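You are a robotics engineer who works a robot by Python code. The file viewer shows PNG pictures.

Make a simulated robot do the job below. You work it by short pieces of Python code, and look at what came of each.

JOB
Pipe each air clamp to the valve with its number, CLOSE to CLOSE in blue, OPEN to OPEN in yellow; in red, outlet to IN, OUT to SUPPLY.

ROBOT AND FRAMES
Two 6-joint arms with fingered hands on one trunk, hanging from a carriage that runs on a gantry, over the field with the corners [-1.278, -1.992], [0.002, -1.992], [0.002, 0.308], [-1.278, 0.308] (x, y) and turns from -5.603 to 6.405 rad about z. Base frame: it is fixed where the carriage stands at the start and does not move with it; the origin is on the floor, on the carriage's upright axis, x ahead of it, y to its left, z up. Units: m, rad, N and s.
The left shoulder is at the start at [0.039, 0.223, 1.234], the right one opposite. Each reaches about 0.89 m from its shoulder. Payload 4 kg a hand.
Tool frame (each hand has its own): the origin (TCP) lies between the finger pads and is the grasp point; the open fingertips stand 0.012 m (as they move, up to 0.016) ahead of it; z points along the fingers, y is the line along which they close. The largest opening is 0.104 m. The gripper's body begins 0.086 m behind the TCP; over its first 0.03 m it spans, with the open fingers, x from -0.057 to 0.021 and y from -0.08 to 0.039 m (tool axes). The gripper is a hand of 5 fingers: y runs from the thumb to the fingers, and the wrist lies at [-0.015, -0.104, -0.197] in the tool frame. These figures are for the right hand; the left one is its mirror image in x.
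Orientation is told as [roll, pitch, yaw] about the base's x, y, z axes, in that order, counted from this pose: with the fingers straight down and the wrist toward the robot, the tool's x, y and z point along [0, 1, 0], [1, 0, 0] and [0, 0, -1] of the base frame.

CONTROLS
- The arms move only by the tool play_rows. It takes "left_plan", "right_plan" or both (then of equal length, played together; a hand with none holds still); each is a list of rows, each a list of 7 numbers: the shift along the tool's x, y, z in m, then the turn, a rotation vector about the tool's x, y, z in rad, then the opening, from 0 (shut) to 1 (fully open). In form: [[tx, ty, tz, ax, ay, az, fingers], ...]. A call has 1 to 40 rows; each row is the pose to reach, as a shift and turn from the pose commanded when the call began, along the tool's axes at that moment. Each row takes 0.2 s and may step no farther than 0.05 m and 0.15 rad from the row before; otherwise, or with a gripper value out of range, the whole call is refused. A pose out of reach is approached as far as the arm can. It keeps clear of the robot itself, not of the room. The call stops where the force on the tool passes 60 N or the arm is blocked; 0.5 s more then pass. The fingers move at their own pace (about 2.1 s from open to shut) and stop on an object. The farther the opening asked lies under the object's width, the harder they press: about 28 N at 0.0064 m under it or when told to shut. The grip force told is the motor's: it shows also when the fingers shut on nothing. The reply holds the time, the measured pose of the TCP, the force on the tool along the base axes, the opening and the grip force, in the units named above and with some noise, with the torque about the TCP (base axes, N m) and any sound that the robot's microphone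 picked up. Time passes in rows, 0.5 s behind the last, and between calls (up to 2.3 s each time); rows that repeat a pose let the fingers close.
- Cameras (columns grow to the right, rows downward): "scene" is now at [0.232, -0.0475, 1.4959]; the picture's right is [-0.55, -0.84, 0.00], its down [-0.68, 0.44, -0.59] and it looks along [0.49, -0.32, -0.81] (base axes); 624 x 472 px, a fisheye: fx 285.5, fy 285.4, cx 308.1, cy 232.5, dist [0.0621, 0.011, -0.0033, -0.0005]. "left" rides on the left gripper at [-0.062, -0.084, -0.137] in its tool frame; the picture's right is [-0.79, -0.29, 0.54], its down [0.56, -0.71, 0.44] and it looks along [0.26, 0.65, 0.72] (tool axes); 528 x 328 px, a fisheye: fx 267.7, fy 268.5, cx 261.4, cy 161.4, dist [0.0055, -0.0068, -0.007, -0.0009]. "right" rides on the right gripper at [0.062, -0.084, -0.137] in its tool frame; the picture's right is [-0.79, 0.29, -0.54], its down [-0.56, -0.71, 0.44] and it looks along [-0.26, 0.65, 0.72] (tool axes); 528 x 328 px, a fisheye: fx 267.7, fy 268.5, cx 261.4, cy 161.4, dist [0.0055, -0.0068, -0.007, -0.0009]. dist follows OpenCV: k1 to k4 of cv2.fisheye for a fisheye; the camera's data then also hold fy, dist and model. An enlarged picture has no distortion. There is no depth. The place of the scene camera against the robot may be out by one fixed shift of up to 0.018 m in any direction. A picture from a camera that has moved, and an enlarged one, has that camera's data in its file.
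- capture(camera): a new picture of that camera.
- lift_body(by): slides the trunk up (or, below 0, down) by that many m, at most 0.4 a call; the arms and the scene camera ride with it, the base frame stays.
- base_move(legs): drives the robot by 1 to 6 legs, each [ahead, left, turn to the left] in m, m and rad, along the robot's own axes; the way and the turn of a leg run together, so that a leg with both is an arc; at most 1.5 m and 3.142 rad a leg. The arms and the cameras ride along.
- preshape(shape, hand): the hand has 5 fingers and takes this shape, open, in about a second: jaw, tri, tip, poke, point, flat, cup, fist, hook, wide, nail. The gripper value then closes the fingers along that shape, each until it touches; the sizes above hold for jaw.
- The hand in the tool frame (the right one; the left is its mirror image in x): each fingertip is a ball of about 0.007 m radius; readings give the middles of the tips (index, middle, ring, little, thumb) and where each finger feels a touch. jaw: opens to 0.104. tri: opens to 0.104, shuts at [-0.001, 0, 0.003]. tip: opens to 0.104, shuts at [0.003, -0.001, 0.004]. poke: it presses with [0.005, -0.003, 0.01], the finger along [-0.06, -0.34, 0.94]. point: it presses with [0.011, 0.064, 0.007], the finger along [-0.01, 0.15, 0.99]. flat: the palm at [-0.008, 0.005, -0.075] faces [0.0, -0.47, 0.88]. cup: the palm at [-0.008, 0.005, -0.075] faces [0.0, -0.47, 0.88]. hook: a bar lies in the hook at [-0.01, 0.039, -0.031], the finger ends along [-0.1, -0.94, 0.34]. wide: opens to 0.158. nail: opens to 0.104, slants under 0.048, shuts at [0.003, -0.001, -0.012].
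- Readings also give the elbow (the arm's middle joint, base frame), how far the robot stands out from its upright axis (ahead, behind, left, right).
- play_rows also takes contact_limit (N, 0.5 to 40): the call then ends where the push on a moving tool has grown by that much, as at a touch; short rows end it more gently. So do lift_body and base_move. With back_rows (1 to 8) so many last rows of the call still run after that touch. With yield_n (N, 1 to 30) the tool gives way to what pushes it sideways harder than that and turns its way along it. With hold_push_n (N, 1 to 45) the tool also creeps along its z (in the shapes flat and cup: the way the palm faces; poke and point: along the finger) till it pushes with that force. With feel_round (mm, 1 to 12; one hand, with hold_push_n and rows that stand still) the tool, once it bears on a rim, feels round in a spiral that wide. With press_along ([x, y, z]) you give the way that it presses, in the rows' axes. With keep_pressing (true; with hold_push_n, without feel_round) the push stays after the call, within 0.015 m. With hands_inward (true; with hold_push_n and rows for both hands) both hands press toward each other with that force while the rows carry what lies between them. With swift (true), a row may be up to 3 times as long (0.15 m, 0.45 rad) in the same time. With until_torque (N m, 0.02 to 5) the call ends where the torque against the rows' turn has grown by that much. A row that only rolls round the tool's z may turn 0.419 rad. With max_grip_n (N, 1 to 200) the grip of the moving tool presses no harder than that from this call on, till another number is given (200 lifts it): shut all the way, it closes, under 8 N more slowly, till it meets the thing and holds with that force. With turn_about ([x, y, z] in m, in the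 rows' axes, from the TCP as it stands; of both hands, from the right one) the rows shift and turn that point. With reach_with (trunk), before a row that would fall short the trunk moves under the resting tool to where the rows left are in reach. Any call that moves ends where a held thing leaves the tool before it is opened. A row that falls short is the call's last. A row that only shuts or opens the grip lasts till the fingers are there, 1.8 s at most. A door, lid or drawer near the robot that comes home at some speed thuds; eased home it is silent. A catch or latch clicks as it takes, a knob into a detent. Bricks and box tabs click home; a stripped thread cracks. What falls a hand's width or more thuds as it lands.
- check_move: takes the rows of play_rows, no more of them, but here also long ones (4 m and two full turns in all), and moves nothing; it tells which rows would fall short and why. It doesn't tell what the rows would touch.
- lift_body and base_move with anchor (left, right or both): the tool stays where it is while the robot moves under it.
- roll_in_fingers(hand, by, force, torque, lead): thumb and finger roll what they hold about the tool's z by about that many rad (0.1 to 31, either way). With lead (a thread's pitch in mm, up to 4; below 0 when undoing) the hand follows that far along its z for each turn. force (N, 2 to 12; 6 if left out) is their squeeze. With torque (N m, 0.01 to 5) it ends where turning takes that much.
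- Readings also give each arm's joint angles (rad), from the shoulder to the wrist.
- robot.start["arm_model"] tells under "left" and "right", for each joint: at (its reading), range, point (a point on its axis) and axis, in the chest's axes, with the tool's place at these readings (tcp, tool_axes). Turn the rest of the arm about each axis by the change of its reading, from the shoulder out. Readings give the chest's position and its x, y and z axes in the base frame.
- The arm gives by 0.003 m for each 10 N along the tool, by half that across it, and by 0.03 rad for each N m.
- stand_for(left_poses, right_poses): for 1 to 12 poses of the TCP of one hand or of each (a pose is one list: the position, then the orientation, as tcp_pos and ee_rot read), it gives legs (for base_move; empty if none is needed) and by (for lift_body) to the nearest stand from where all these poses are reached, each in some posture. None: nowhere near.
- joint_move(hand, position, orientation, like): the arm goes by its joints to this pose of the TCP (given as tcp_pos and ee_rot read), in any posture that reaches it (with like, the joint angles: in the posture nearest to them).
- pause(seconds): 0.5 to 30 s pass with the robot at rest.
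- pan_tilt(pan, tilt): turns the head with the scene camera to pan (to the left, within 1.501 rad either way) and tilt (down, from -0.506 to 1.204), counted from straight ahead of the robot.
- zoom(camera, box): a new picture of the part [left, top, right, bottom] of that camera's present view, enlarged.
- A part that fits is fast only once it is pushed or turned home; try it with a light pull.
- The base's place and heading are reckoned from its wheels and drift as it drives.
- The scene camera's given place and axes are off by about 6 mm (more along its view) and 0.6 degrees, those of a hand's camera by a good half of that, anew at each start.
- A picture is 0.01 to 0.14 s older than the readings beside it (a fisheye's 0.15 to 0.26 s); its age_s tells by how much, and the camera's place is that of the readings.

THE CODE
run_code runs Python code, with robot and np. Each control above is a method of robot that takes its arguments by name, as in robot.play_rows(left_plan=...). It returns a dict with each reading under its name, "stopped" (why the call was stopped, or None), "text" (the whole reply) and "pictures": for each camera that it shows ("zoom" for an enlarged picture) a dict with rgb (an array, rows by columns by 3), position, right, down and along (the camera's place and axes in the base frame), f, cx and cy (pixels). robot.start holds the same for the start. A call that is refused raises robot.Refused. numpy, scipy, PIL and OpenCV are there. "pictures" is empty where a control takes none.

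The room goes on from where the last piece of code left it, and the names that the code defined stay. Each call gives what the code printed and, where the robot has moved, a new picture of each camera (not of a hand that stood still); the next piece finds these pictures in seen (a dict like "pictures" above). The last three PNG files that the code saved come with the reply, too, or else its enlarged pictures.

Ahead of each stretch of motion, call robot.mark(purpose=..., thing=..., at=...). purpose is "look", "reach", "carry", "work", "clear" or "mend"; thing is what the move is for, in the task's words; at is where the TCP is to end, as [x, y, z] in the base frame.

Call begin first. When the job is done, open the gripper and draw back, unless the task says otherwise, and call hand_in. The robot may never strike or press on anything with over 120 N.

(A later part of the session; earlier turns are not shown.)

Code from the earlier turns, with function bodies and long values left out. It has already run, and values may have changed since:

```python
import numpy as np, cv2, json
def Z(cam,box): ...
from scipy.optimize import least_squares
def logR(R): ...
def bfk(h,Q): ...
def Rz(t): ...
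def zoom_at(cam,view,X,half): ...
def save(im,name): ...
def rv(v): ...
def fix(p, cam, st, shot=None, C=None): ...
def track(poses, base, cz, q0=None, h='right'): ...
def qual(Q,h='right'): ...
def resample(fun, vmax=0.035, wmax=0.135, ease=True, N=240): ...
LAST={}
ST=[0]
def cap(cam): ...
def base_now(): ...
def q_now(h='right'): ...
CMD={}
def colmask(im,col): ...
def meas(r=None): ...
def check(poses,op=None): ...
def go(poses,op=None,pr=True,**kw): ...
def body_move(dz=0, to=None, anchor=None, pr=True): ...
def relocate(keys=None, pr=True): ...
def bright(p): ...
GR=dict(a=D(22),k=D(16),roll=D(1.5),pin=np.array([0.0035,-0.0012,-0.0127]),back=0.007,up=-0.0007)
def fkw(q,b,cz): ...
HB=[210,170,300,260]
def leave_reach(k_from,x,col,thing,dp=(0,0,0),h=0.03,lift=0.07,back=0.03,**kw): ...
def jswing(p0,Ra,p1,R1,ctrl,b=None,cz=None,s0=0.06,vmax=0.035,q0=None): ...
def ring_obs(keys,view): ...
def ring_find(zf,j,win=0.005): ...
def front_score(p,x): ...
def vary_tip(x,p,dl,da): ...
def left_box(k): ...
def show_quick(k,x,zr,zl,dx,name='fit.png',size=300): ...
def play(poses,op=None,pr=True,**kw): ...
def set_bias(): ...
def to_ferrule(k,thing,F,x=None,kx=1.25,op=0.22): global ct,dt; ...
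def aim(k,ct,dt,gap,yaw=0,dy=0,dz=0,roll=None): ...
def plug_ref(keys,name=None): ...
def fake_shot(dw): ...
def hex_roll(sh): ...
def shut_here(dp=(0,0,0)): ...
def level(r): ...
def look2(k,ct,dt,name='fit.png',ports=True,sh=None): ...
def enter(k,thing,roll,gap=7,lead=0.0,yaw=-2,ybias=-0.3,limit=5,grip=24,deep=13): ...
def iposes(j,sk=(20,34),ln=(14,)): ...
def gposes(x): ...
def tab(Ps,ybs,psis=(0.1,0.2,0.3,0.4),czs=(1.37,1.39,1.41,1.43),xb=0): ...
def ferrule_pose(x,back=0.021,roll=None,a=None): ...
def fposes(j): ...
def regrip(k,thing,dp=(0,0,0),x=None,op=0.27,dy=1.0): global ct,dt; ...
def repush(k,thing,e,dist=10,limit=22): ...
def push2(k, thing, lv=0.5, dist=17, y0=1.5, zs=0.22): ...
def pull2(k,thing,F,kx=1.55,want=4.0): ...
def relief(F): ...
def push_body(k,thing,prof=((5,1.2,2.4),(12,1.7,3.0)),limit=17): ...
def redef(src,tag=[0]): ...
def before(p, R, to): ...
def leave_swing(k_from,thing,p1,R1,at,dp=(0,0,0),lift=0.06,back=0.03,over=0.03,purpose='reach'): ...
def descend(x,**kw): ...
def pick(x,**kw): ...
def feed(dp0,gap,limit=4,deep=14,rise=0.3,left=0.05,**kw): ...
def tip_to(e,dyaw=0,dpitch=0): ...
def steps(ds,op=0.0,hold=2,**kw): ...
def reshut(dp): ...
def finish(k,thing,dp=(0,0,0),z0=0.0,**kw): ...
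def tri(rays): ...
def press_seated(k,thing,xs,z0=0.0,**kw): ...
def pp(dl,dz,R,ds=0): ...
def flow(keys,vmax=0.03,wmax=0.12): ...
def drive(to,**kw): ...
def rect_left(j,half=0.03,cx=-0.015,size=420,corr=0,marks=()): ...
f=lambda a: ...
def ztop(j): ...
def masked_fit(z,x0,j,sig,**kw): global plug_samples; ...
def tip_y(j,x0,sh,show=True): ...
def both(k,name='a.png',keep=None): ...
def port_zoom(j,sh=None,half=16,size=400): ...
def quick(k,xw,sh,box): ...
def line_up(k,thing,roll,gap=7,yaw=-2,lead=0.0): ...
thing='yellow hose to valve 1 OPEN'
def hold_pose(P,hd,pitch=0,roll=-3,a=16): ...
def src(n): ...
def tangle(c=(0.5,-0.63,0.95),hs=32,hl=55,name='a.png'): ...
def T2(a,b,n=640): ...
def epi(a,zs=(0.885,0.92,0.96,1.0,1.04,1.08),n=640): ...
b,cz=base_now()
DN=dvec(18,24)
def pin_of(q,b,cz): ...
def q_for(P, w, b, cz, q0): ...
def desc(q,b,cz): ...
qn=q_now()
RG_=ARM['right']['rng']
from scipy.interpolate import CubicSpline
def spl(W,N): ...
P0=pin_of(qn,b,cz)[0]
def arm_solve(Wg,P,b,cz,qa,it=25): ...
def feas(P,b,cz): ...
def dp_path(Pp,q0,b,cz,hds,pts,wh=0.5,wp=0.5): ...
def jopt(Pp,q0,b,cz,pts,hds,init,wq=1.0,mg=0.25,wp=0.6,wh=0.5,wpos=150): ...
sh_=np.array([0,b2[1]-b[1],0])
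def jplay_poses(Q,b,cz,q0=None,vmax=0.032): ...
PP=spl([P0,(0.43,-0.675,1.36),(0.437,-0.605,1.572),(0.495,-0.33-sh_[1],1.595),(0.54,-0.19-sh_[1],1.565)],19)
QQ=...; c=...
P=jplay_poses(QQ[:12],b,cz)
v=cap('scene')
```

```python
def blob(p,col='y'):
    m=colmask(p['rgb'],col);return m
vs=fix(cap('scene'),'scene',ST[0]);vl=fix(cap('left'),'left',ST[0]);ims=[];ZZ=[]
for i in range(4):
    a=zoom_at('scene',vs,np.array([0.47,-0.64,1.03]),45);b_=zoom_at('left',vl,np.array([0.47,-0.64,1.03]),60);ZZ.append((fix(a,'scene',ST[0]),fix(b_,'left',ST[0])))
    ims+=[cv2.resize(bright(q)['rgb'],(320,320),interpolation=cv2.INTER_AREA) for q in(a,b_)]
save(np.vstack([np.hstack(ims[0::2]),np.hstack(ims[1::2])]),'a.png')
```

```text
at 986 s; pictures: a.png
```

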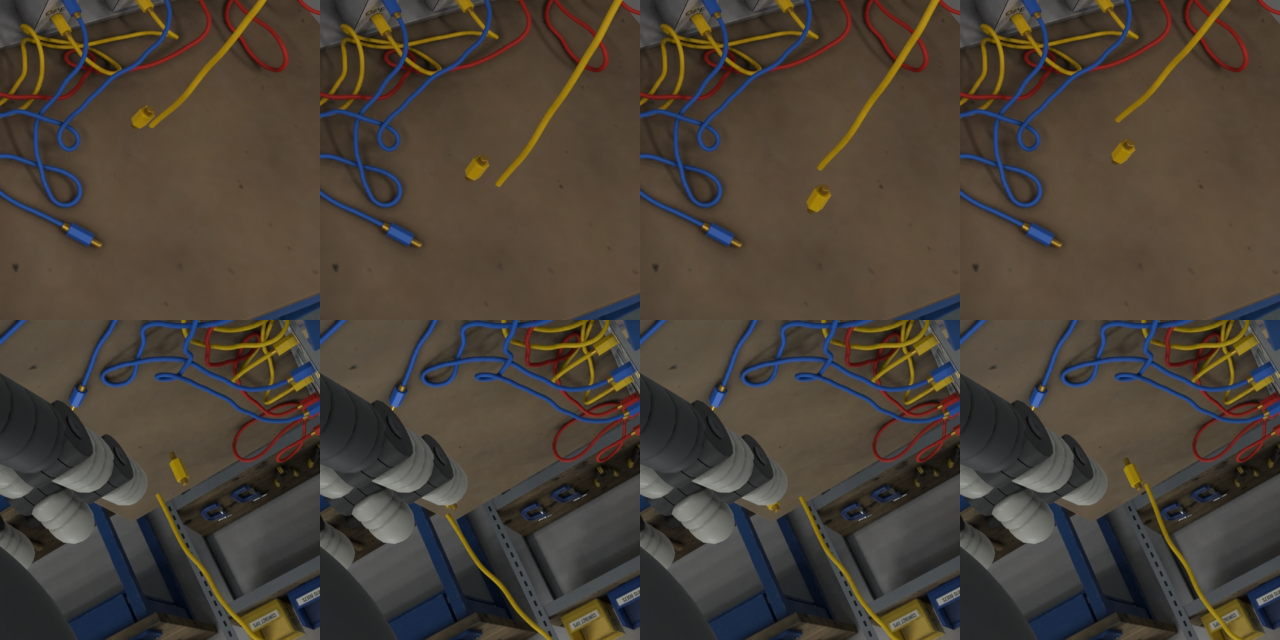

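```python
zs_,zl_=ZZ[0]
print('hose end',T2((166,148),(152,172),320),'ends',T2((152,125),(178,160),320),T2((178,185),(128,196),320))
```

```text
hose end (array([ 0.4585, -0.6557,  1.031 ]), [np.float64(0.006762225870325829), np.float64(0.006762225870325752)]) ends (array([ 0.4919, -0.6598,  1.0305]), [np.float64(0.0022733531448572964), np.float64(0.002273353144857428)]) (array([ 0.4171, -0.6359,  1.0485]), [np.float64(0.002479998909319776), np.float64(0.002479998909319704)])
at 986 s; pictures: none, as the robot has not moved
```

```python
b2=np.array([0,0.03,0.272]);robot.mark(purpose='carry',thing=thing,at=[0.655,-0.336,0.925])
r=drive(b2);b,cz=base_now();qn=q_now();print(desc(qn,b,cz))
sh,view=relocate()
```

```text
t 987.7 stop None | tcp [ 0.4314 -0.4366  1.5656] F [-0.5, -0.3, -0.5] w 0.0083 g 13.0 q [-0.16  2.2   1.7   2.17 -1.75 -0.23] cz 1.6105
    right_touch: [[0.0054, 0.0071, -0.0122], -, -, -, [0.0018, -0.0072, -0.0127]]
   base [-0.0039  0.0297  0.272 ]
[-0.16  2.2   1.7   2.17 -1.75 -0.23] P[ 0.435 -0.429  1.572] hd 152 pitch 15 marg 0.25 toolz [-0.74 -0.45 -0.5 ]
stand 14 ports ['c2C', 'c1C', 'c1O', 'v1C', 'v2C', 'v1O'] drift mm [-0.5 -1.2  1.5] was [-0.2  0.9 -0.7] rms px 0.08
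at 988 s; pictures: scene, right, left, 2565_zoom.png, 2566_zoom.png
```

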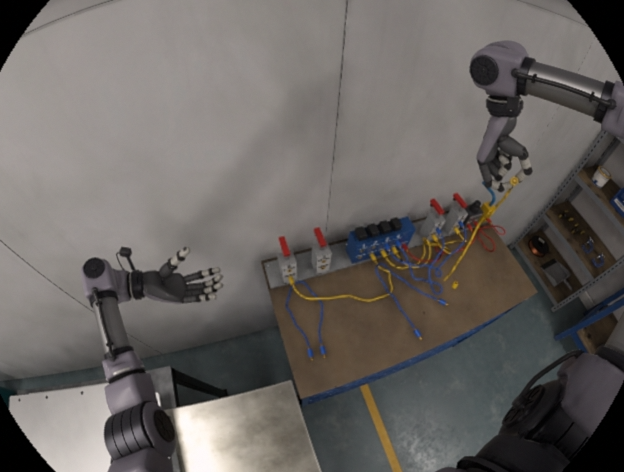

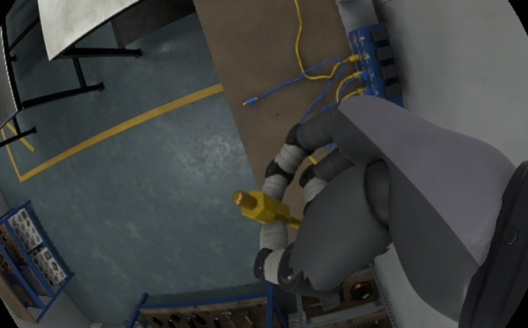

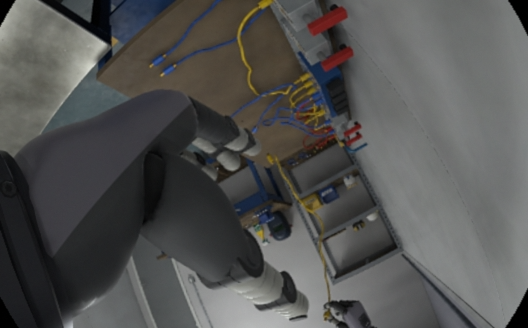

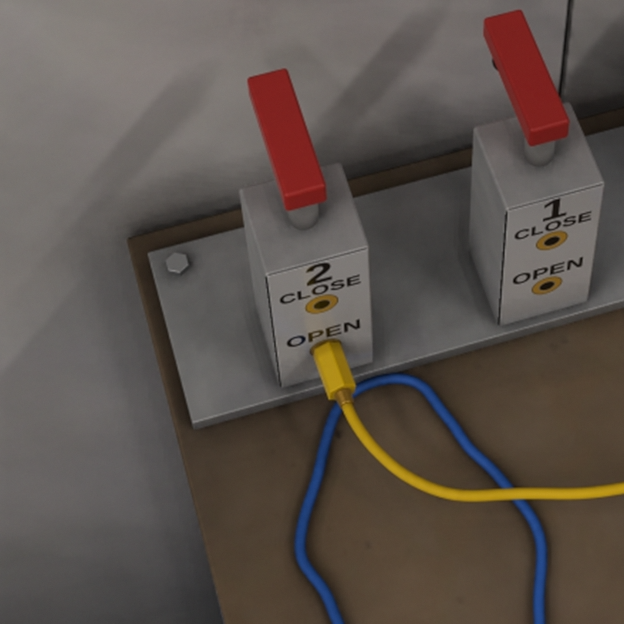

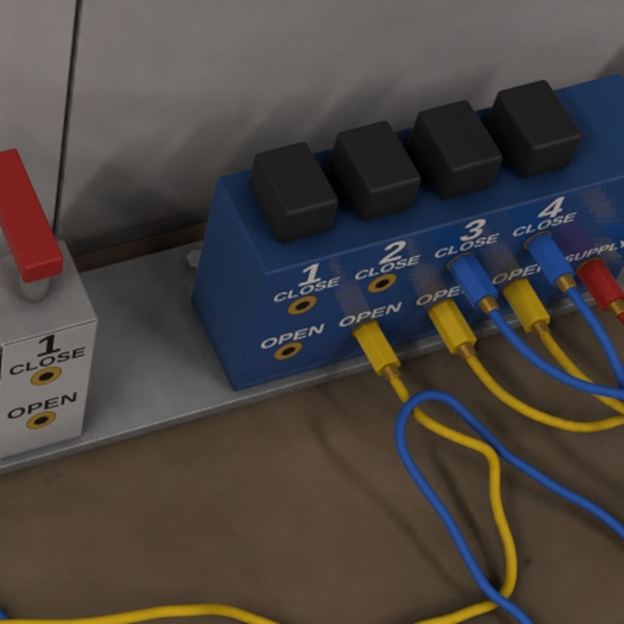

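```python
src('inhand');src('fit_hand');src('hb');print(HB)
zr=Z('right',HB);vs=fix(cap('scene'),'scene',ST[0]);Pn=pin_of(qn,b,cz)[0];a=zoom_at('scene',vs,Pn,22)
save(np.hstack([cv2.resize(bright(q)['rgb'],(560,560),interpolation=cv2.INTER_CUBIC) for q in(zr,a)]),'a.png');zr_=fix(zr,'right',ST[0]);za_=fix(a,'scene',ST[0])
```

```text
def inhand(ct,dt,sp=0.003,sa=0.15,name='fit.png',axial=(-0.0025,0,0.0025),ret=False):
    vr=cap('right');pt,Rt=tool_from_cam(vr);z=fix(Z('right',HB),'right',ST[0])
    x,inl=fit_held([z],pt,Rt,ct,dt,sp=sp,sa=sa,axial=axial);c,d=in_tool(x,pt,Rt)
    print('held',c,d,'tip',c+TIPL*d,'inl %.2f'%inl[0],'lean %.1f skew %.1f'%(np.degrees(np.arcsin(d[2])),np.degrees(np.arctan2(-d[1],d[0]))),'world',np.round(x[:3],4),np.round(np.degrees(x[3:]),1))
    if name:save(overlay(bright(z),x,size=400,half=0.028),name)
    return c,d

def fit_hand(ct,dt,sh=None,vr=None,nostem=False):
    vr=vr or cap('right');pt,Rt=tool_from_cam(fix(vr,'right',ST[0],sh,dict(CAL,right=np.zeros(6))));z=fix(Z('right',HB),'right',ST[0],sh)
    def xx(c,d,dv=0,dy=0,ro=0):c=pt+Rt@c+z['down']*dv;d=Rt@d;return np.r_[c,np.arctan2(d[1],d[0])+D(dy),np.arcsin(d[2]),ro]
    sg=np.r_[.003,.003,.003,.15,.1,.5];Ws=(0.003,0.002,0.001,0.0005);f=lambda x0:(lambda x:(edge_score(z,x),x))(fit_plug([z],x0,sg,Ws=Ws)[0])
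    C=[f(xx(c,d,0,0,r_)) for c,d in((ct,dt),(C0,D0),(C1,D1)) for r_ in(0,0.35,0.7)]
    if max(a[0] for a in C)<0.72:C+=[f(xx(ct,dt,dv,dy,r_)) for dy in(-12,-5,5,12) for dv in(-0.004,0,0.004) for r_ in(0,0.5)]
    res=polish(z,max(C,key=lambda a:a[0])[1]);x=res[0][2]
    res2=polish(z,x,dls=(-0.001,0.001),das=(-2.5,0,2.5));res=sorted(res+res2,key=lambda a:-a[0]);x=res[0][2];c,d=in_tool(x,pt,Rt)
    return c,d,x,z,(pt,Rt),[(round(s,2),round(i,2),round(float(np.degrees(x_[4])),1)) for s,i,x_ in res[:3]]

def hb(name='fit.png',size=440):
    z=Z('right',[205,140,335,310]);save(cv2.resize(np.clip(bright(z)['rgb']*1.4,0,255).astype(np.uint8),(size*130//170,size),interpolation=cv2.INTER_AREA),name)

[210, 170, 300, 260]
at 991 s; pictures: a.png
```

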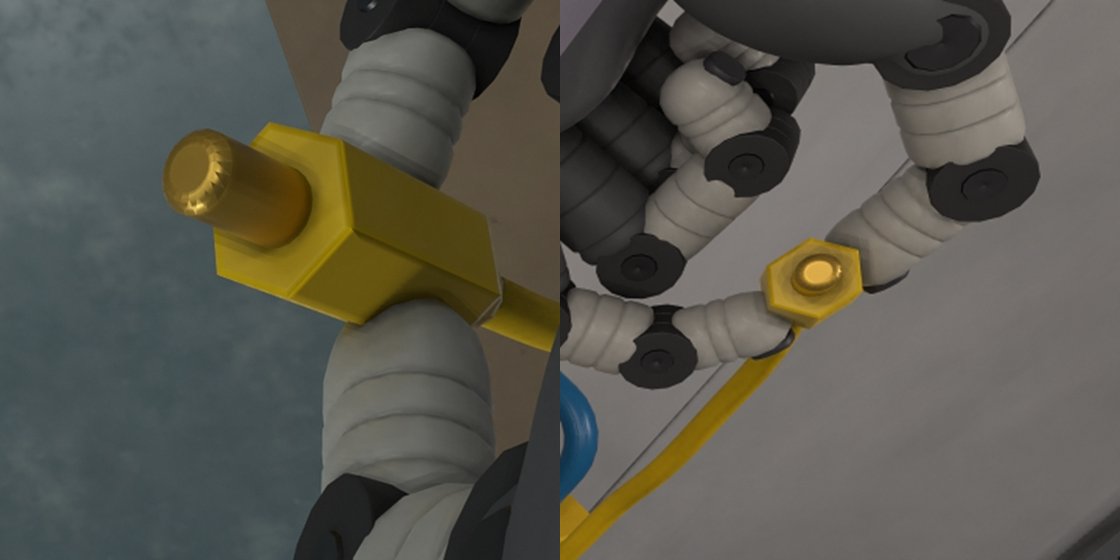

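```python
PA=np.array([np.sin(GR['k']),np.cos(GR['k']),0.])
def jopt2(Pp,q0,b,cz,pts,hds,init,wq=1.0,mg=0.25,wp=0.6,wh=0.5,wr=0.5,wpos=150):
    N=len(Pp);Rb=Rz(b[2]);o=np.array([b[0],b[1],cz]);Pc=(np.array(Pp)-o)@Rb
    def res(v):
        Q=v.reshape(N,6);p,R,_,_=bfk('right',Q);P=p+R@GR['pin'];d=(R@DN)@Rb.T;A=np.vstack([q0,Q]);pt=np.arcsin(np.clip(d[:,2],-1,1));hd=np.arctan2(d[:,1],d[:,0])
        return np.concatenate([(P-Pc).ravel()*wpos,np.diff(A,axis=0).ravel()*wq,np.diff(A,2,axis=0).ravel()*3,np.maximum(0,mg-(Q-RG_[:,0])).ravel()*10,np.maximum(0,mg-(RG_[:,1]-Q)).ravel()*10,np.maximum(0,Q[:,4]+0.5)*10,(np.radians(pts)-pt)*wp,((np.radians(hds)-hd+np.pi)%(2*np.pi)-np.pi)*wh,(R@PA)[:,2]*wr])
    f=least_squares(res,np.array(init).ravel(),max_nfev=80);return f.x.reshape(N,6),f.cost
Pn=pin_of(qn,b,cz)[0];N=16
PP=spl([Pn,(0.50,-0.31,1.575),(0.545,-0.185,1.53),(0.50,-0.185,1.48),(0.43,-0.21,1.445)],N)
hds=np.interp(np.arange(N),[0,10,15],[145,70,60]);pts=np.interp(np.arange(N),[0,6,15],[15,35,35])
Qi=dp_path(PP,qn,b,cz,hds,pts)
QQ,c=jopt2(PP,qn,b,cz,pts,hds,Qi);print(c)
for q in QQ:print(desc(q,b,cz),'roll %.0f'%np.degrees(np.arcsin((fkw(q,b,cz)[1]@PA)[2])))
```

```text
0.7382633593043838
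[-0.06  2.14  1.66  2.26 -1.68 -0.12] P[ 0.447 -0.407  1.574] hd 146 pitch 13 marg 0.32 toolz [-0.72 -0.24 -0.65] roll -38
[ 0.    2.09  1.63  2.34 -1.62 -0.01] P[ 0.459 -0.386  1.575] hd 139 pitch 14 marg 0.38 toolz [-0.69 -0.03 -0.72] roll -29
[ 0.05  2.04  1.63  2.4  -1.56  0.11] P[ 0.471 -0.363  1.576] hd 133 pitch 17 marg 0.45 toolz [-0.65  0.15 -0.74] roll -22
[ 0.07  2.01  1.64  2.45 -1.47  0.24] P[ 0.484 -0.339  1.576] hd 127 pitch 21 marg 0.41 toolz [-0.61  0.31 -0.73] roll -17
[ 0.07  1.99  1.67  2.49 -1.37  0.36] P[ 0.499 -0.313  1.575] hd 121 pitch 25 marg 0.37 toolz [-0.56  0.44 -0.7 ] roll -14
[ 0.06  1.98  1.72  2.53 -1.23  0.49] P[ 0.514 -0.284  1.573] hd 115 pitch 30 marg 0.34 toolz [-0.5   0.57 -0.65] roll -11
[ 0.04  1.98  1.77  2.56 -1.09  0.61] P[ 0.529 -0.255  1.568] hd 109 pitch 34 marg 0.31 toolz [-0.43  0.68 -0.59] roll -9
[ 0.02  1.97  1.83  2.58 -0.94  0.72] P[ 0.541 -0.228  1.561] hd 103 pitch 40 marg 0.28 toolz [-0.36  0.77 -0.52] roll -9
[-0.02  1.96  1.89  2.6  -0.81  0.81] P[ 0.548 -0.205  1.551] hd 96 pitch 45 marg 0.26 toolz [-0.31  0.84 -0.44] roll -9
[-0.05  1.95  1.93  2.61 -0.73  0.88] P[ 0.547 -0.189  1.536] hd 89 pitch 48 marg 0.25 toolz [-0.28  0.88 -0.38] roll -12
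[-0.09  1.94  1.96  2.61 -0.72  0.93] P[ 0.538 -0.181  1.518] hd 84 pitch 48 marg 0.25 toolz [-0.3   0.89 -0.35] roll -16
[-0.13  1.94  1.97  2.61 -0.78  0.95] P[ 0.52  -0.181  1.497] hd 81 pitch 46 marg 0.26 toolz [-0.36  0.87 -0.34] roll -21
[-0.16  1.94  1.97  2.6  -0.87  0.96] P[ 0.498 -0.186  1.478] hd 79 pitch 43 marg 0.26 toolz [-0.44  0.83 -0.33] roll -27
[-0.18  1.93  1.96  2.6  -0.98  0.96] P[ 0.475 -0.193  1.464] hd 78 pitch 40 marg 0.27 toolz [-0.53  0.79 -0.31] roll -33
[-0.2   1.91  1.96  2.6  -1.09  0.95] P[ 0.453 -0.201  1.454] hd 78 pitch 38 marg 0.27 toolz [-0.6   0.75 -0.28] roll -38
[-0.23  1.9   1.95  2.6  -1.19  0.94] P[ 0.43  -0.21   1.445] hd 78 pitch 36 marg 0.27 toolz [-0.68  0.7  -0.23] roll -43
at 991 s; pictures: none, as the robot has not moved
```

```python
N=30
PP=spl([Pn,(0.50,-0.31,1.575),(0.545,-0.185,1.53),(0.50,-0.185,1.48),(0.43,-0.21,1.44),(0.425,-0.25,1.35),(0.50,-0.31,1.24),(0.61,-0.325,1.14)],N)
hds=np.interp(np.arange(N),[0,10,15,22,29],[145,80,60,35,0]);pts=np.interp(np.arange(N),[0,6,15,29],[15,35,35,0])
Qi=dp_path(PP,qn,b,cz,hds,pts)
QQ,c=jopt2(PP,qn,b,cz,pts,hds,Qi,wr=np.r_[np.full(20,0.3),np.linspace(0.3,3,10)],wh=np.r_[np.full(26,0.5),1,2,3,5]);print(c)
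for q in QQ:print(desc(q,b,cz),'roll %.0f'%np.degrees(np.arcsin((fkw(q,b,cz)[1]@PA)[2])))
```

```text
1.77880285674397
[-0.03  2.12  1.69  2.22 -1.68 -0.07] P[ 0.447 -0.407  1.574] hd 145 pitch 11 marg 0.33 toolz [-0.71 -0.24 -0.66] roll -39
[ 0.08  2.04  1.7   2.26 -1.62  0.09] P[ 0.459 -0.384  1.575] hd 137 pitch 11 marg 0.39 toolz [-0.66 -0.04 -0.75] roll -29
[ 0.16  1.96  1.71  2.27 -1.56  0.25] P[ 0.472 -0.361  1.576] hd 131 pitch 14 marg 0.44 toolz [-0.6   0.15 -0.78] roll -22
[ 0.23  1.88  1.74  2.27 -1.5   0.41] P[ 0.486 -0.336  1.576] hd 125 pitch 18 marg 0.50 toolz [-0.55  0.32 -0.77] roll -16
[ 0.28  1.79  1.77  2.25 -1.43  0.57] P[ 0.501 -0.308  1.575] hd 120 pitch 23 marg 0.57 toolz [-0.5   0.46 -0.73] roll -11
[ 0.32  1.71  1.82  2.22 -1.35  0.73] P[ 0.517 -0.279  1.572] hd 115 pitch 29 marg 0.64 toolz [-0.44  0.59 -0.67] roll -8
[ 0.33  1.62  1.86  2.18 -1.27  0.87] P[ 0.532 -0.249  1.567] hd 111 pitch 35 marg 0.65 toolz [-0.4   0.7  -0.59] roll -6
[ 0.33  1.54  1.9   2.13 -1.2   1.01] P[ 0.543 -0.222  1.559] hd 107 pitch 41 marg 0.61 toolz [-0.36  0.78 -0.5 ] roll -6
[ 0.32  1.47  1.94  2.09 -1.15  1.13] P[ 0.548 -0.2    1.547] hd 101 pitch 46 marg 0.58 toolz [-0.34  0.84 -0.42] roll -7
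[ 0.29  1.43  1.97  2.06 -1.13  1.23] P[ 0.545 -0.186  1.531] hd 94 pitch 49 marg 0.54 toolz [-0.34  0.87 -0.36] roll -11
[ 0.25  1.43  2.    2.05 -1.17  1.32] P[ 0.533 -0.18   1.511] hd 86 pitch 47 marg 0.52 toolz [-0.37  0.86 -0.35] roll -18
[ 0.21  1.45  2.03  2.05 -1.24  1.39] P[ 0.513 -0.182  1.489] hd 80 pitch 43 marg 0.49 toolz [-0.42  0.83 -0.36] roll -25
[ 0.18  1.48  2.06  2.07 -1.32  1.45] P[ 0.488 -0.188  1.473] hd 77 pitch 36 marg 0.46 toolz [-0.48  0.79 -0.38] roll -33
[ 0.16  1.51  2.09  2.08 -1.41  1.5 ] P[ 0.463 -0.195  1.461] hd 76 pitch 29 marg 0.42 toolz [-0.54  0.74 -0.41] roll -40
[ 0.13  1.53  2.12  2.07 -1.5   1.56] P[ 0.44  -0.204  1.449] hd 75 pitch 23 marg 0.39 toolz [-0.59  0.69 -0.43] roll -46
[ 0.1   1.53  2.15  2.04 -1.56  1.62] P[ 0.425 -0.214  1.433] hd 74 pitch 16 marg 0.36 toolz [-0.61  0.64 -0.46] roll -51
[ 0.06  1.51  2.18  1.96 -1.61  1.69] P[ 0.418 -0.224  1.409] hd 73 pitch 10 marg 0.34 toolz [-0.61  0.61 -0.5 ] roll -53
[ 0.01  1.46  2.2   1.83 -1.65  1.77] P[ 0.418 -0.236  1.383] hd 71 pitch 5 marg 0.32 toolz [-0.59  0.59 -0.56] roll -52
[-0.04  1.41  2.22  1.67 -1.68  1.84] P[ 0.423 -0.247  1.355] hd 68 pitch 0 marg 0.29 toolz [-0.54  0.56 -0.63] roll -48
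[-0.09  1.34  2.24  1.48 -1.71  1.9 ] P[ 0.432 -0.26   1.33 ] hd 65 pitch -3 marg 0.27 toolz [-0.46  0.51 -0.72] roll -42
[-0.14  1.26  2.26  1.25 -1.74  1.96] P[ 0.444 -0.273  1.308] hd 61 pitch -6 marg 0.25 toolz [-0.36  0.46 -0.81] roll -34
[-0.19  1.16  2.27  1.   -1.76  2.01] P[ 0.457 -0.285  1.287] hd 55 pitch -6 marg 0.24 toolz [-0.22  0.42 -0.88] roll -26
[-0.23  1.02  2.26  0.73 -1.76  2.04] P[ 0.473 -0.296  1.268] hd 48 pitch -3 marg 0.25 toolz [-0.05  0.39 -0.92] roll -18
[-0.23  0.86  2.21  0.47 -1.73  2.07] P[ 0.49  -0.306  1.25 ] hd 40 pitch 2 marg 0.28 toolz [ 0.13  0.37 -0.92] roll -12
[-0.2   0.7   2.13  0.24 -1.68  2.1 ] P[ 0.509 -0.313  1.232] hd 32 pitch 7 marg 0.32 toolz [ 0.29  0.33 -0.9 ] roll -8
[-0.13  0.55  2.01  0.05 -1.64  2.13] P[ 0.528 -0.318  1.214] hd 24 pitch 11 marg 0.37 toolz [ 0.41  0.27 -0.87] roll -5
[-0.05  0.44  1.87 -0.1  -1.61  2.17] P[ 0.548 -0.322  1.195] hd 17 pitch 13 marg 0.40 toolz [ 0.47  0.2  -0.86] roll -3
[ 0.04  0.36  1.72 -0.21 -1.58  2.23] P[ 0.568 -0.323  1.177] hd 11 pitch 13 marg 0.42 toolz [ 0.5   0.13 -0.85] roll -2
[ 0.14  0.31  1.54 -0.29 -1.56  2.29] P[ 0.589 -0.324  1.158] hd 5 pitch 13 marg 0.45 toolz [ 0.51  0.06 -0.86] roll -1
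[ 0.24  0.27  1.36 -0.35 -1.52  2.36] P[ 0.61  -0.325  1.14 ] hd 0 pitch 13 marg 0.49 toolz [ 0.51  0.01 -0.86] roll -0
at 991 s; pictures: none, as the robot has not moved
```

```python
pt_,Rt_=meas();Pn_=pt_+Rt_@GR['pin'];dd=za_['position']-Pn_;dd/=np.linalg.norm(dd);dact=Rt_.T@dd;print(dact,np.degrees(np.arccos(dact@DN)),dact@PA)
for i,q in enumerate(QQ):
    if i%2:
        p,R=fkw(q,b,cz);d=R@dact;print(i,np.round(p,3),'hd %.0f pitch %.0f'%(np.degrees(np.arctan2(d[1],d[0])),np.degrees(np.arcsin(d[2]))))
P=jplay_poses(QQ[:16],b,cz,vmax=0.024);print(len(P),check(P,0.0))
```

```text
[ 0.8892 -0.2966 -0.3485] 38.77699153369417 0.09068096982483977
1 [ 0.453 -0.388  1.564] hd 107 pitch 39
3 [ 0.48  -0.334  1.564] hd 100 pitch 51
5 [ 0.512 -0.274  1.561] hd 90 pitch 64
7 [ 0.538 -0.214  1.55 ] hd 64 pitch 75
9 [ 0.541 -0.176  1.523] hd 22 pitch 73
11 [ 0.506 -0.174  1.482] hd 22 pitch 59
13 [ 0.454 -0.188  1.454] hd 30 pitch 44
15 [ 0.415 -0.209  1.425] hd 35 pitch 30
17 [ 0.409 -0.231  1.375] hd 35 pitch 22
19 [ 0.424 -0.256  1.321] hd 34 pitch 21
21 [ 0.452 -0.282  1.275] hd 32 pitch 26
23 [ 0.489 -0.303  1.237] hd 24 pitch 38
25 [ 0.53  -0.316  1.201] hd 12 pitch 48
27 [ 0.571 -0.322  1.164] hd 1 pitch 51
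29 [ 0.613 -0.325  1.127] hd -8 pitch 51
24 every row is in reach
right fingertips at the last pose, as now bent (base frame): [[0.43, -0.213, 1.424], [0.443, -0.252, 1.455], [0.434, -0.268, 1.457], [0.425, -0.282, 1.461], [0.417, -0.215, 1.444]]
at 994 s; pictures: scene
```

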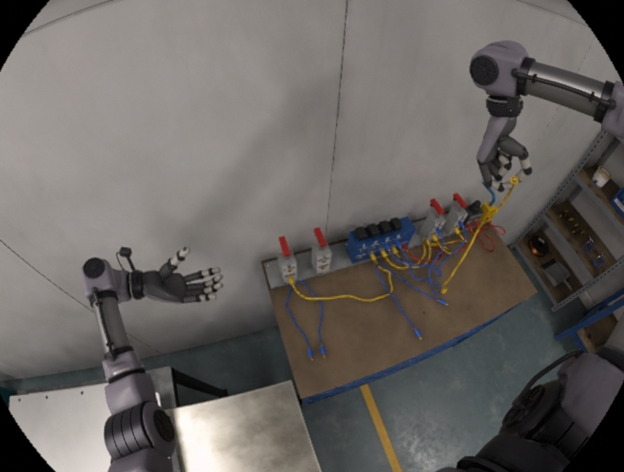

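```python
r=go(P,0.0)
zs_,zl_=tangle(c=(0.47,-0.2,0.92),hs=45,hl=90)
```

```text
t 1002.0 stop None | tcp [ 0.414  -0.2072  1.4272] F [0.3, 0.1, -1.7] w 0.0076 g 12.8 q [-0.11  1.87  2.14  2.25 -1.25  1.45] cz 1.608
    right_touch: [[0.0047, 0.0056, -0.0115], -, -, -, [0.0013, -0.0073, -0.0127]]
at 1003 s; pictures: scene, right, a.png
```

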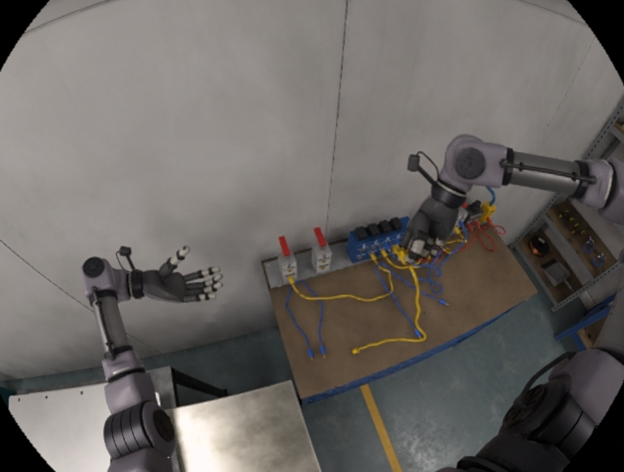

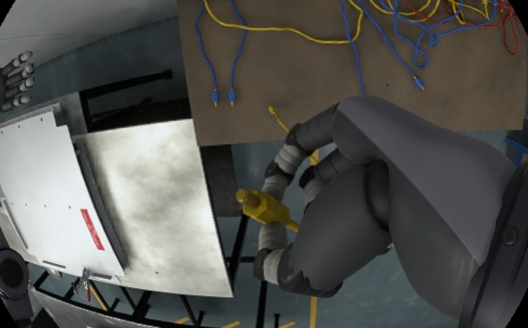

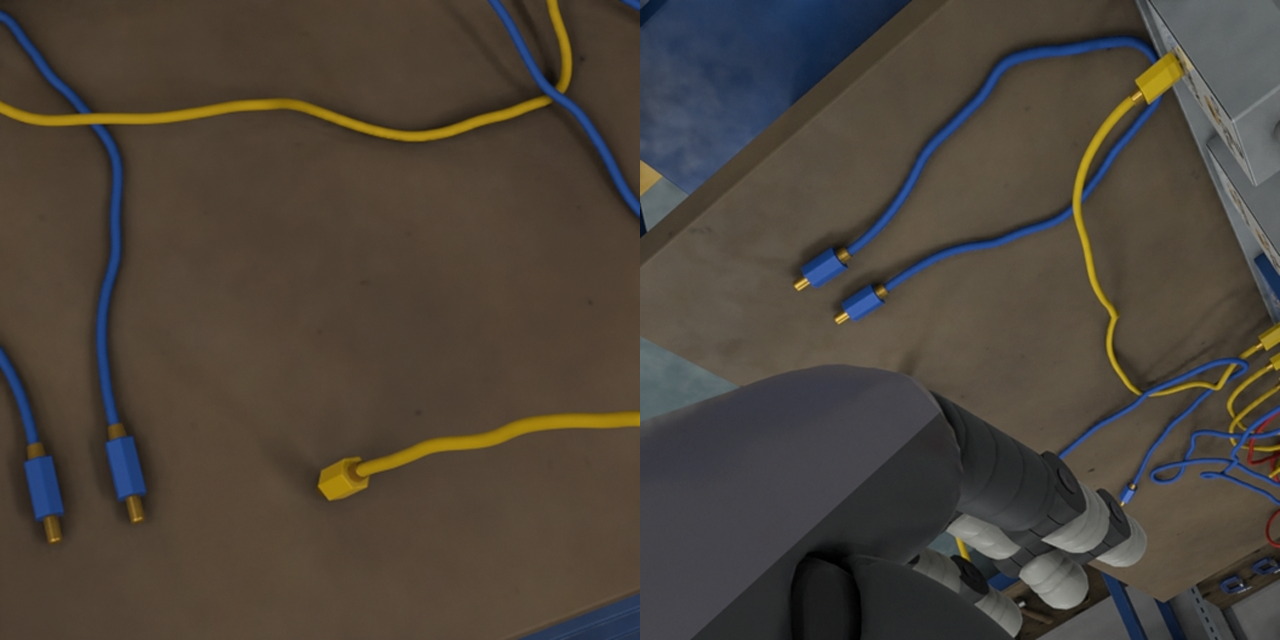

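```python
print(LAST['right_joint angles'],LAST['right_elbow']);b,cz=base_now();qn=q_now();print(desc(qn,b,cz))
vs=fix(cap('scene'),'scene',ST[0]);vr=fix(cap('right'),'right',ST[0])
a=zoom_at('scene',vs,np.array([0.36,-0.23,1.08]),60);c_=zoom_at('right',vr,np.array([0.36,-0.23,0.98]),55)
zs_,zl_=fix(a,'scene',ST[0]),fix(c_,'right',ST[0]);save(np.hstack([cv2.resize(bright(q)['rgb'],(640,640),interpolation=cv2.INTER_CUBIC) for q in(a,c_)]),'a.png')
```

```text
[-0.108, 1.873, 0.0, 2.145, 2.248, -1.246, 1.447] [0.2232, -0.479, 1.7078]
[-0.11  1.87  2.14  2.25 -1.25  1.45] P[ 0.425 -0.214  1.434] hd 74 pitch 16 marg 0.37 toolz [-0.61  0.65 -0.45]
at 1003 s; pictures: a.png
```

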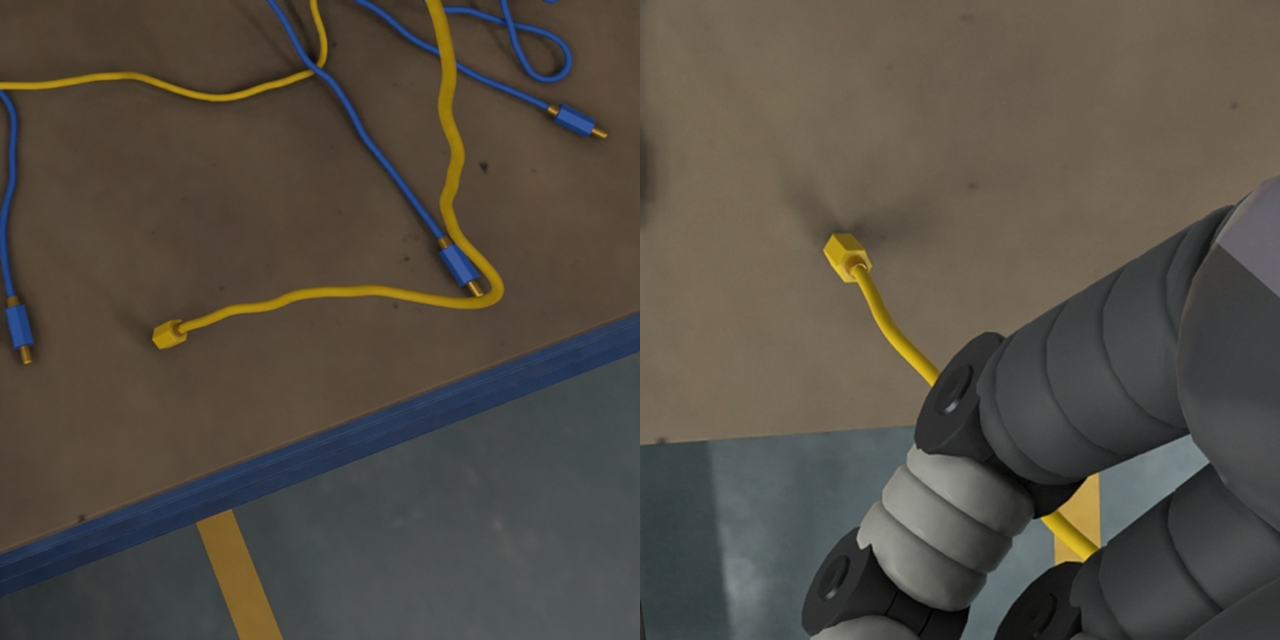

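```python
print('plug',T2((168,334),(207,254)),'rear',T2((185,327),(222,271)))
for a_ in[(290,298),(380,291),(480,302),(497,280),(450,200)]:print(a_);epi(a_,zs=(0.95,1.0,1.05,1.1,1.15,1.2,1.25,1.3,1.35))
```

```text
plug (array([ 0.3838, -0.1865,  0.901 ]), [np.float64(0.00020598981441480533), np.float64(0.000205989814414882)]) rear (array([ 0.3806, -0.1941,  0.9264]), [np.float64(1.1571241620299872e-05), np.float64(1.1571241620234665e-05)])
(290, 298)
    [ 0.372 -0.269  0.95 ] [1038.  288.]
    [ 0.364 -0.252  1.   ] [1005.  339.]
    [ 0.357 -0.235  1.05 ] [967. 397.]
    [ 0.349 -0.218  1.1  ] [923. 465.]
    [ 0.341 -0.201  1.15 ] [870. 546.]
    [ 0.333 -0.184  1.2  ] [807. 643.]
    [ 0.326 -0.167  1.25 ] [730. 762.]
    [ 0.318 -0.15   1.3  ] [633. 910.]
    [ 0.31  -0.133  1.35 ] [ 508. 1102.]
(380, 291)
    [ 0.356 -0.334  0.95 ] [1195.  312.]
    [ 0.35  -0.313  1.   ] [1164.  363.]
    [ 0.343 -0.293  1.05 ] [1129.  422.]
    [ 0.336 -0.272  1.1  ] [1087.  490.]
    [ 0.329 -0.252  1.15 ] [1038.  572.]
    [ 0.322 -0.231  1.2  ] [979. 670.]
    [ 0.315 -0.211  1.25 ] [906. 790.]
    [ 0.308 -0.19   1.3  ] [815. 940.]
    [ 0.302 -0.17   1.35 ] [ 698. 1134.]
(480, 302)
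    [ 0.328 -0.399  0.95 ] [1353.  366.]
    [ 0.322 -0.375  1.   ] [1324.  417.]
    [ 0.317 -0.351  1.05 ] [1292.  477.]
    [ 0.312 -0.327  1.1  ] [1253.  546.]
    [ 0.307 -0.303  1.15 ] [1208.  628.]
    [ 0.301 -0.279  1.2  ] [1153.  727.]
    [ 0.296 -0.255  1.25 ] [1086.  848.]
    [ 0.291 -0.231  1.3  ] [1002. 1000.]
    [ 0.285 -0.207  1.35 ] [ 894. 1196.]
(497, 280)
    [ 0.337 -0.419  0.95 ] [1404.  340.]
    [ 0.332 -0.394  1.   ] [1376.  392.]
    [ 0.326 -0.369  1.05 ] [1344.  451.]
    [ 0.32  -0.344  1.1  ] [1306.  521.]
    [ 0.314 -0.319  1.15 ] [1261.  603.]
    [ 0.308 -0.294  1.2  ] [1207.  703.]
    [ 0.302 -0.269  1.25 ] [1141.  824.]
    [ 0.297 -0.244  1.3  ] [1059.  977.]
    [ 0.291 -0.219  1.35 ] [ 952. 1174.]
(450, 200)
    [ 0.399 -0.418  0.95 ] [1409.  191.]
    [ 0.39  -0.393  1.   ] [1380.  243.]
    [ 0.381 -0.368  1.05 ] [1346.  302.]
    [ 0.372 -0.343  1.1  ] [1307.  372.]
    [ 0.362 -0.318  1.15 ] [1260.  454.]
    [ 0.353 -0.293  1.2  ] [1204.  554.]
    [ 0.344 -0.268  1.25 ] [1135.  676.]
    [ 0.335 -0.243  1.3  ] [1048.  830.]
    [ 0.326 -0.218  1.35 ] [ 936. 1029.]
at 1003 s; pictures: none, as the robot has not moved
```

```python
body_move(dz=1.39-base_now()[1]);b,cz=base_now();qn=q_now();print(desc(qn,b,cz))
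vs=fix(cap('scene'),'scene',ST[0]);vr=fix(cap('right'),'right',ST[0])
a=zoom_at('scene',vs,np.array([0.36,-0.23,0.98]),90);c_=zoom_at('right',vr,np.array([0.38,-0.2,0.9]),90)
zs_,zl_=fix(a,'scene',ST[0]),fix(c_,'right',ST[0]);save(np.hstack([cv2.resize(bright(q)['rgb'],(640,640),interpolation=cv2.INTER_CUBIC) for q in(a,c_)]),'a.png')
```

```text
t 1006.2 stop None | tcp [ 0.4148 -0.2057  1.2094] F [0.1, 0.0, 0.1] w 0.0078 g 12.3 q [-0.11  1.87  2.15  2.25 -1.24  1.44] cz 1.3918
    right_touch: [[0.005, 0.0062, -0.0124], -, -, -, [-0.0002, -0.0076, -0.0131]]
   aim-meas [-0.5 -2.  -0.7] [-5.6 -4.2  4.8]
[-0.11  1.87  2.15  2.25 -1.24  1.44] P[ 0.424 -0.214  1.216] hd 74 pitch 16 marg 0.37 toolz [-0.62  0.65 -0.45]
at 1007 s; pictures: scene, right, left, a.png
```

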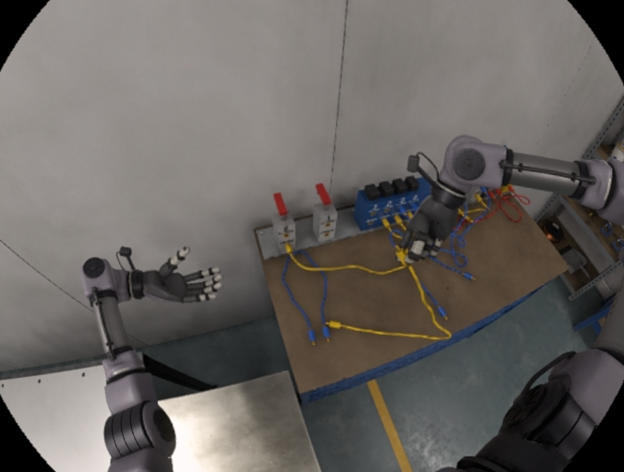

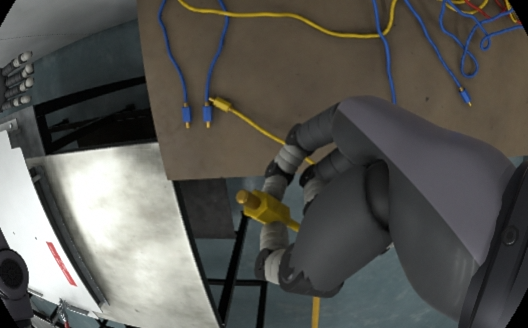

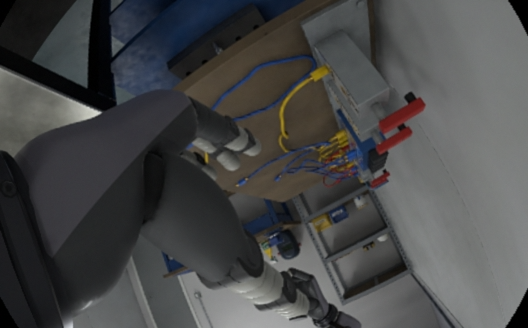

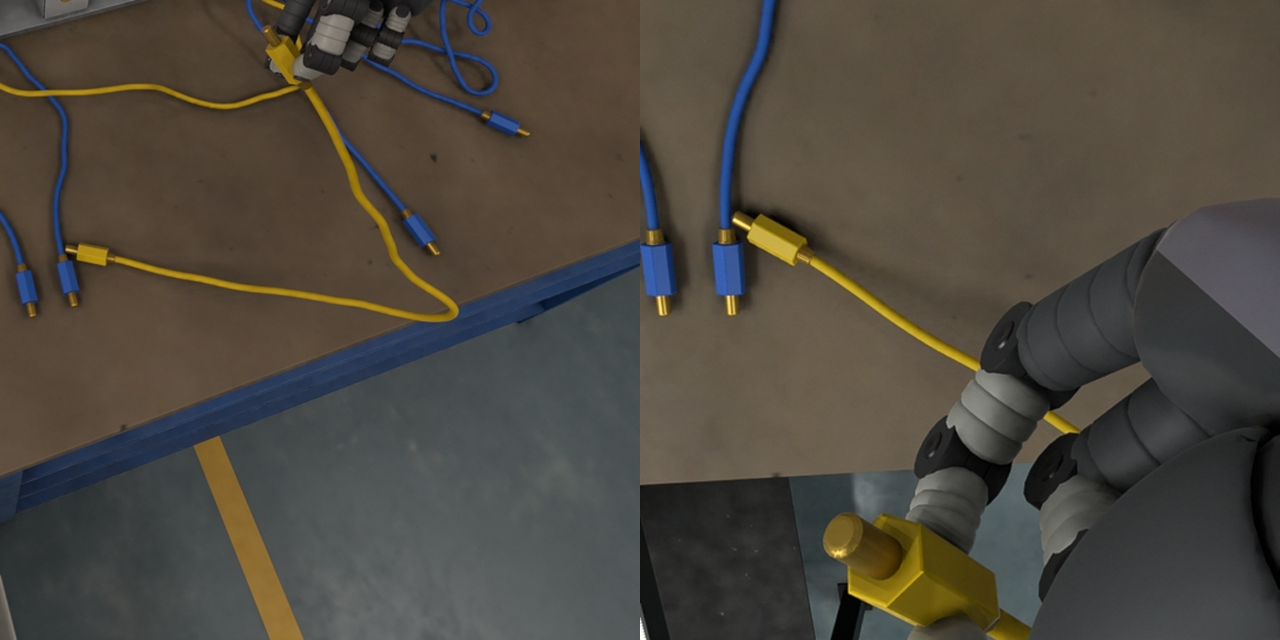

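```python
Pn=pin_of(qn,b,cz)[0];N=14
PP=spl([Pn,(0.46,-0.30,1.15),(0.53,-0.345,1.06),(0.60,-0.33,0.97)],N)
hds=np.interp(np.arange(N),[0,7,13],[70,45,28]);pts=np.interp(np.arange(N),[0,6,13],[12,0,-3])
Qi=dp_path(PP,qn,b,cz,hds,pts)
QQ,c=jopt2(PP,qn,b,cz,pts,hds,Qi,wr=np.linspace(0.3,3,N),wh=np.r_[np.full(N-3,0.7),1,2,4],wp=np.r_[np.full(N-3,0.7),1,2,4]);print(c)
for q in QQ:
    p,R=fkw(q,b,cz);d=R@dact;print(desc(q,b,cz),'roll %.0f'%np.degrees(np.arcsin((R@PA)[2])),'act hd %.0f pitch %.0f'%(np.degrees(np.arctan2(d[1],d[0])),np.degrees(np.arcsin(d[2]))))
P=jplay_poses(QQ,b,cz,vmax=0.028);T=track(P,b,cz,qn);print(len(P),qual(T),np.round(T[-1],2),check(P,0.0))
```

```text
1.343334446548768
[-0.09  1.82  2.18  2.06 -1.33  1.58] P[ 0.431 -0.234  1.202] hd 74 pitch 9 marg 0.33 toolz [-0.59  0.58 -0.56] roll -49 act hd 38 pitch 27
[-0.08  1.76  2.21  1.88 -1.43  1.7 ] P[ 0.437 -0.254  1.189] hd 73 pitch 2 marg 0.30 toolz [-0.54  0.51 -0.67] roll -45 act hd 40 pitch 23
[-0.09  1.69  2.25  1.7  -1.52  1.81] P[ 0.445 -0.273  1.174] hd 70 pitch -5 marg 0.27 toolz [-0.49  0.44 -0.75] roll -39 act hd 41 pitch 21
[-0.1   1.61  2.27  1.52 -1.61  1.9 ] P[ 0.454 -0.291  1.159] hd 67 pitch -9 marg 0.25 toolz [-0.42  0.37 -0.83] roll -34 act hd 40 pitch 19
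[-0.13  1.52  2.28  1.33 -1.69  1.96] P[ 0.465 -0.307  1.142] hd 63 pitch -12 marg 0.24 toolz [-0.34  0.32 -0.89] roll -27 act hd 40 pitch 19
[-0.16  1.41  2.28  1.12 -1.74  2.  ] P[ 0.478 -0.32   1.125] hd 59 pitch -13 marg 0.23 toolz [-0.23  0.27 -0.93] roll -20 act hd 39 pitch 21
[-0.19  1.29  2.27  0.88 -1.76  2.01] P[ 0.493 -0.331  1.107] hd 54 pitch -11 marg 0.24 toolz [-0.11  0.24 -0.97] roll -13 act hd 39 pitch 25
[-0.2   1.13  2.23  0.65 -1.75  2.  ] P[ 0.508 -0.339  1.088] hd 50 pitch -7 marg 0.25 toolz [ 0.02  0.23 -0.97] roll -8 act hd 38 pitch 30
[-0.18  0.97  2.17  0.45 -1.73  1.97] P[ 0.523 -0.344  1.068] hd 45 pitch -3 marg 0.28 toolz [ 0.14  0.24 -0.96] roll -4 act hd 36 pitch 35
[-0.13  0.81  2.09  0.28 -1.71  1.92] P[ 0.539 -0.346  1.049] hd 41 pitch 1 marg 0.30 toolz [ 0.22  0.24 -0.95] roll -2 act hd 33 pitch 39
[-0.06  0.67  1.98  0.14 -1.69  1.88] P[ 0.554 -0.344  1.029] hd 37 pitch 2 marg 0.32 toolz [ 0.27  0.22 -0.94] roll -1 act hd 30 pitch 41
[ 0.03  0.55  1.87  0.02 -1.68  1.83] P[ 0.57  -0.341  1.009] hd 34 pitch 2 marg 0.33 toolz [ 0.28  0.2  -0.94] roll -0 act hd 27 pitch 40
[ 0.11  0.46  1.73 -0.09 -1.67  1.79] P[ 0.585 -0.336  0.99 ] hd 31 pitch 0 marg 0.34 toolz [ 0.27  0.17 -0.95] roll -0 act hd 24 pitch 39
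[ 0.2   0.38  1.58 -0.19 -1.65  1.77] P[ 0.6  -0.33  0.97] hd 29 pitch -2 marg 0.36 toolz [ 0.23  0.13 -0.96] roll -0 act hd 22 pitch 36
16 (np.float64(-0.36), 0.3) [-1.25  2.47  1.8   0.94 -0.71  3.35] right hand would fall short: row 13, 14, 15, 16 (row 13: joint 6 at its end (1 is at the shoulder); short by 0.023 m and 0.052 rad; another posture of the arm reaches the last pose; with reach_with the robot looks for a place from which the rows are in reach)
right fingertips at the last pose, as now bent (base frame): [[0.603, -0.339, 0.968], [0.575, -0.335, 1.01], [0.557, -0.335, 1.013], [0.54, -0.333, 1.014], [0.592, -0.318, 0.969]]
at 1007 s; pictures: scene
```

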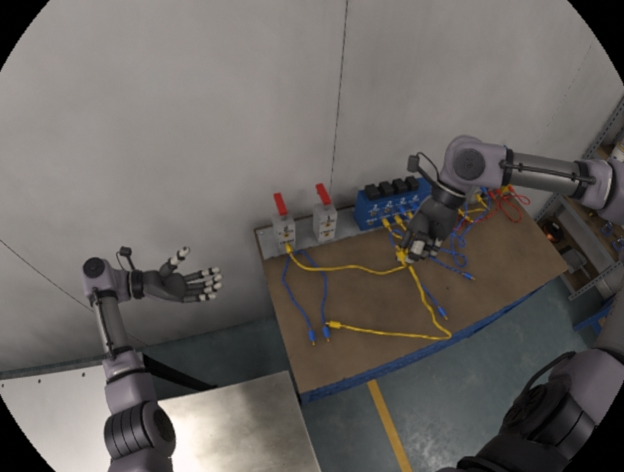

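```python
for tgt in(QQ[-1],QQ[9]):
    for s in np.linspace(0,1,9):
        q=qn+(tgt-qn)*s;p,R=fkw(q,b,cz);d=R@dact;print(desc(q,b,cz),'act hd %.0f pitch %.0f'%(np.degrees(np.arctan2(d[1],d[0])),np.degrees(np.arcsin(d[2]))))
    print()
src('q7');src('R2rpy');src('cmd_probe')
```

```text
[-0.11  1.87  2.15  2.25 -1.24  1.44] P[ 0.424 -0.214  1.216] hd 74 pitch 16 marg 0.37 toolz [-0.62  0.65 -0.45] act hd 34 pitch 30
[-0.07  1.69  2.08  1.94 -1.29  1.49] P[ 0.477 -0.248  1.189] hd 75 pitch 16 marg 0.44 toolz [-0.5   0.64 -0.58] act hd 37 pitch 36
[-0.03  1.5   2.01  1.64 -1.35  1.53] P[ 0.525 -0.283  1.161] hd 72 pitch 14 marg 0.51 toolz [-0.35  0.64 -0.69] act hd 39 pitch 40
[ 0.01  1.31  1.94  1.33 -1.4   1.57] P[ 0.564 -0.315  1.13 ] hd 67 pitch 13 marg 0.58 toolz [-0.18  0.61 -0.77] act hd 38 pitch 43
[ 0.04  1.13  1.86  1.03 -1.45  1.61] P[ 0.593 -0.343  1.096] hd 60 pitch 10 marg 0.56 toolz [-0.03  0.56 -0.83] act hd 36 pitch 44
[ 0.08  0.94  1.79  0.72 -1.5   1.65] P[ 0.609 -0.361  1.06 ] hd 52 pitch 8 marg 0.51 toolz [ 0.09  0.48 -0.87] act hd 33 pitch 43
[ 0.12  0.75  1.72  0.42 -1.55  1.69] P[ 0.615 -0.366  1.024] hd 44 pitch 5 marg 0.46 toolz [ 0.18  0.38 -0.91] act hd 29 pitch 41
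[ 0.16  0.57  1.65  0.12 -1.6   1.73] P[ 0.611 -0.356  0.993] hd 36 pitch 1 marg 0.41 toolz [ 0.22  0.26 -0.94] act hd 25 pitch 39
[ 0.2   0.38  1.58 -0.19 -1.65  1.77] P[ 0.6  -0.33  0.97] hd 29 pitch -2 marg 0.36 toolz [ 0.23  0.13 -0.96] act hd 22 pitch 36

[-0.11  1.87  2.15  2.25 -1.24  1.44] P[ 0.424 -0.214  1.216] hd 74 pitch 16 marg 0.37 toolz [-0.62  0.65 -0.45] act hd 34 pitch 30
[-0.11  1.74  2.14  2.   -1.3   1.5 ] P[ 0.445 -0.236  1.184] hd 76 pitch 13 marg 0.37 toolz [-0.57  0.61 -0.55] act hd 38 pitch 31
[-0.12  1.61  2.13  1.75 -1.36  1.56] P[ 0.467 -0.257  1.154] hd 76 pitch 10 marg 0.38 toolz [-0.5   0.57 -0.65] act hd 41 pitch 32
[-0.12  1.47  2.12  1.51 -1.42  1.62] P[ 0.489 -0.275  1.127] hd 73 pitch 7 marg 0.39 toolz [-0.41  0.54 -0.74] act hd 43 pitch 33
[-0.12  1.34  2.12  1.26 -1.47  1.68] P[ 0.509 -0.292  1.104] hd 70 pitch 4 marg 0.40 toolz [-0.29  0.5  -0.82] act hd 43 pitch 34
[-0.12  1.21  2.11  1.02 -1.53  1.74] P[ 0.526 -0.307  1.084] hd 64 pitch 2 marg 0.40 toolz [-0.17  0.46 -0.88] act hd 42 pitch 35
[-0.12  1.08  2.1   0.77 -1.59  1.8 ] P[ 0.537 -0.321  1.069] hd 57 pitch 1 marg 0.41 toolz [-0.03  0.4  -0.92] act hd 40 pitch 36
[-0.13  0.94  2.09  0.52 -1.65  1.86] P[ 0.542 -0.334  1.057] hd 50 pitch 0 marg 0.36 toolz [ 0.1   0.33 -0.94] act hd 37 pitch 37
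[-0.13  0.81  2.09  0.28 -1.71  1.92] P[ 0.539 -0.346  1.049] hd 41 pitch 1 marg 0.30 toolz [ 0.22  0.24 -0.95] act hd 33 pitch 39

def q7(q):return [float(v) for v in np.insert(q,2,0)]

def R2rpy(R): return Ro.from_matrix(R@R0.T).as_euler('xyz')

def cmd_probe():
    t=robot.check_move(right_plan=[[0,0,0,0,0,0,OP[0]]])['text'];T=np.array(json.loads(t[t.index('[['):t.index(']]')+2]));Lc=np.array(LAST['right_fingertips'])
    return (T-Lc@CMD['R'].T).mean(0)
at 1007 s; pictures: none, as the robot has not moved
```

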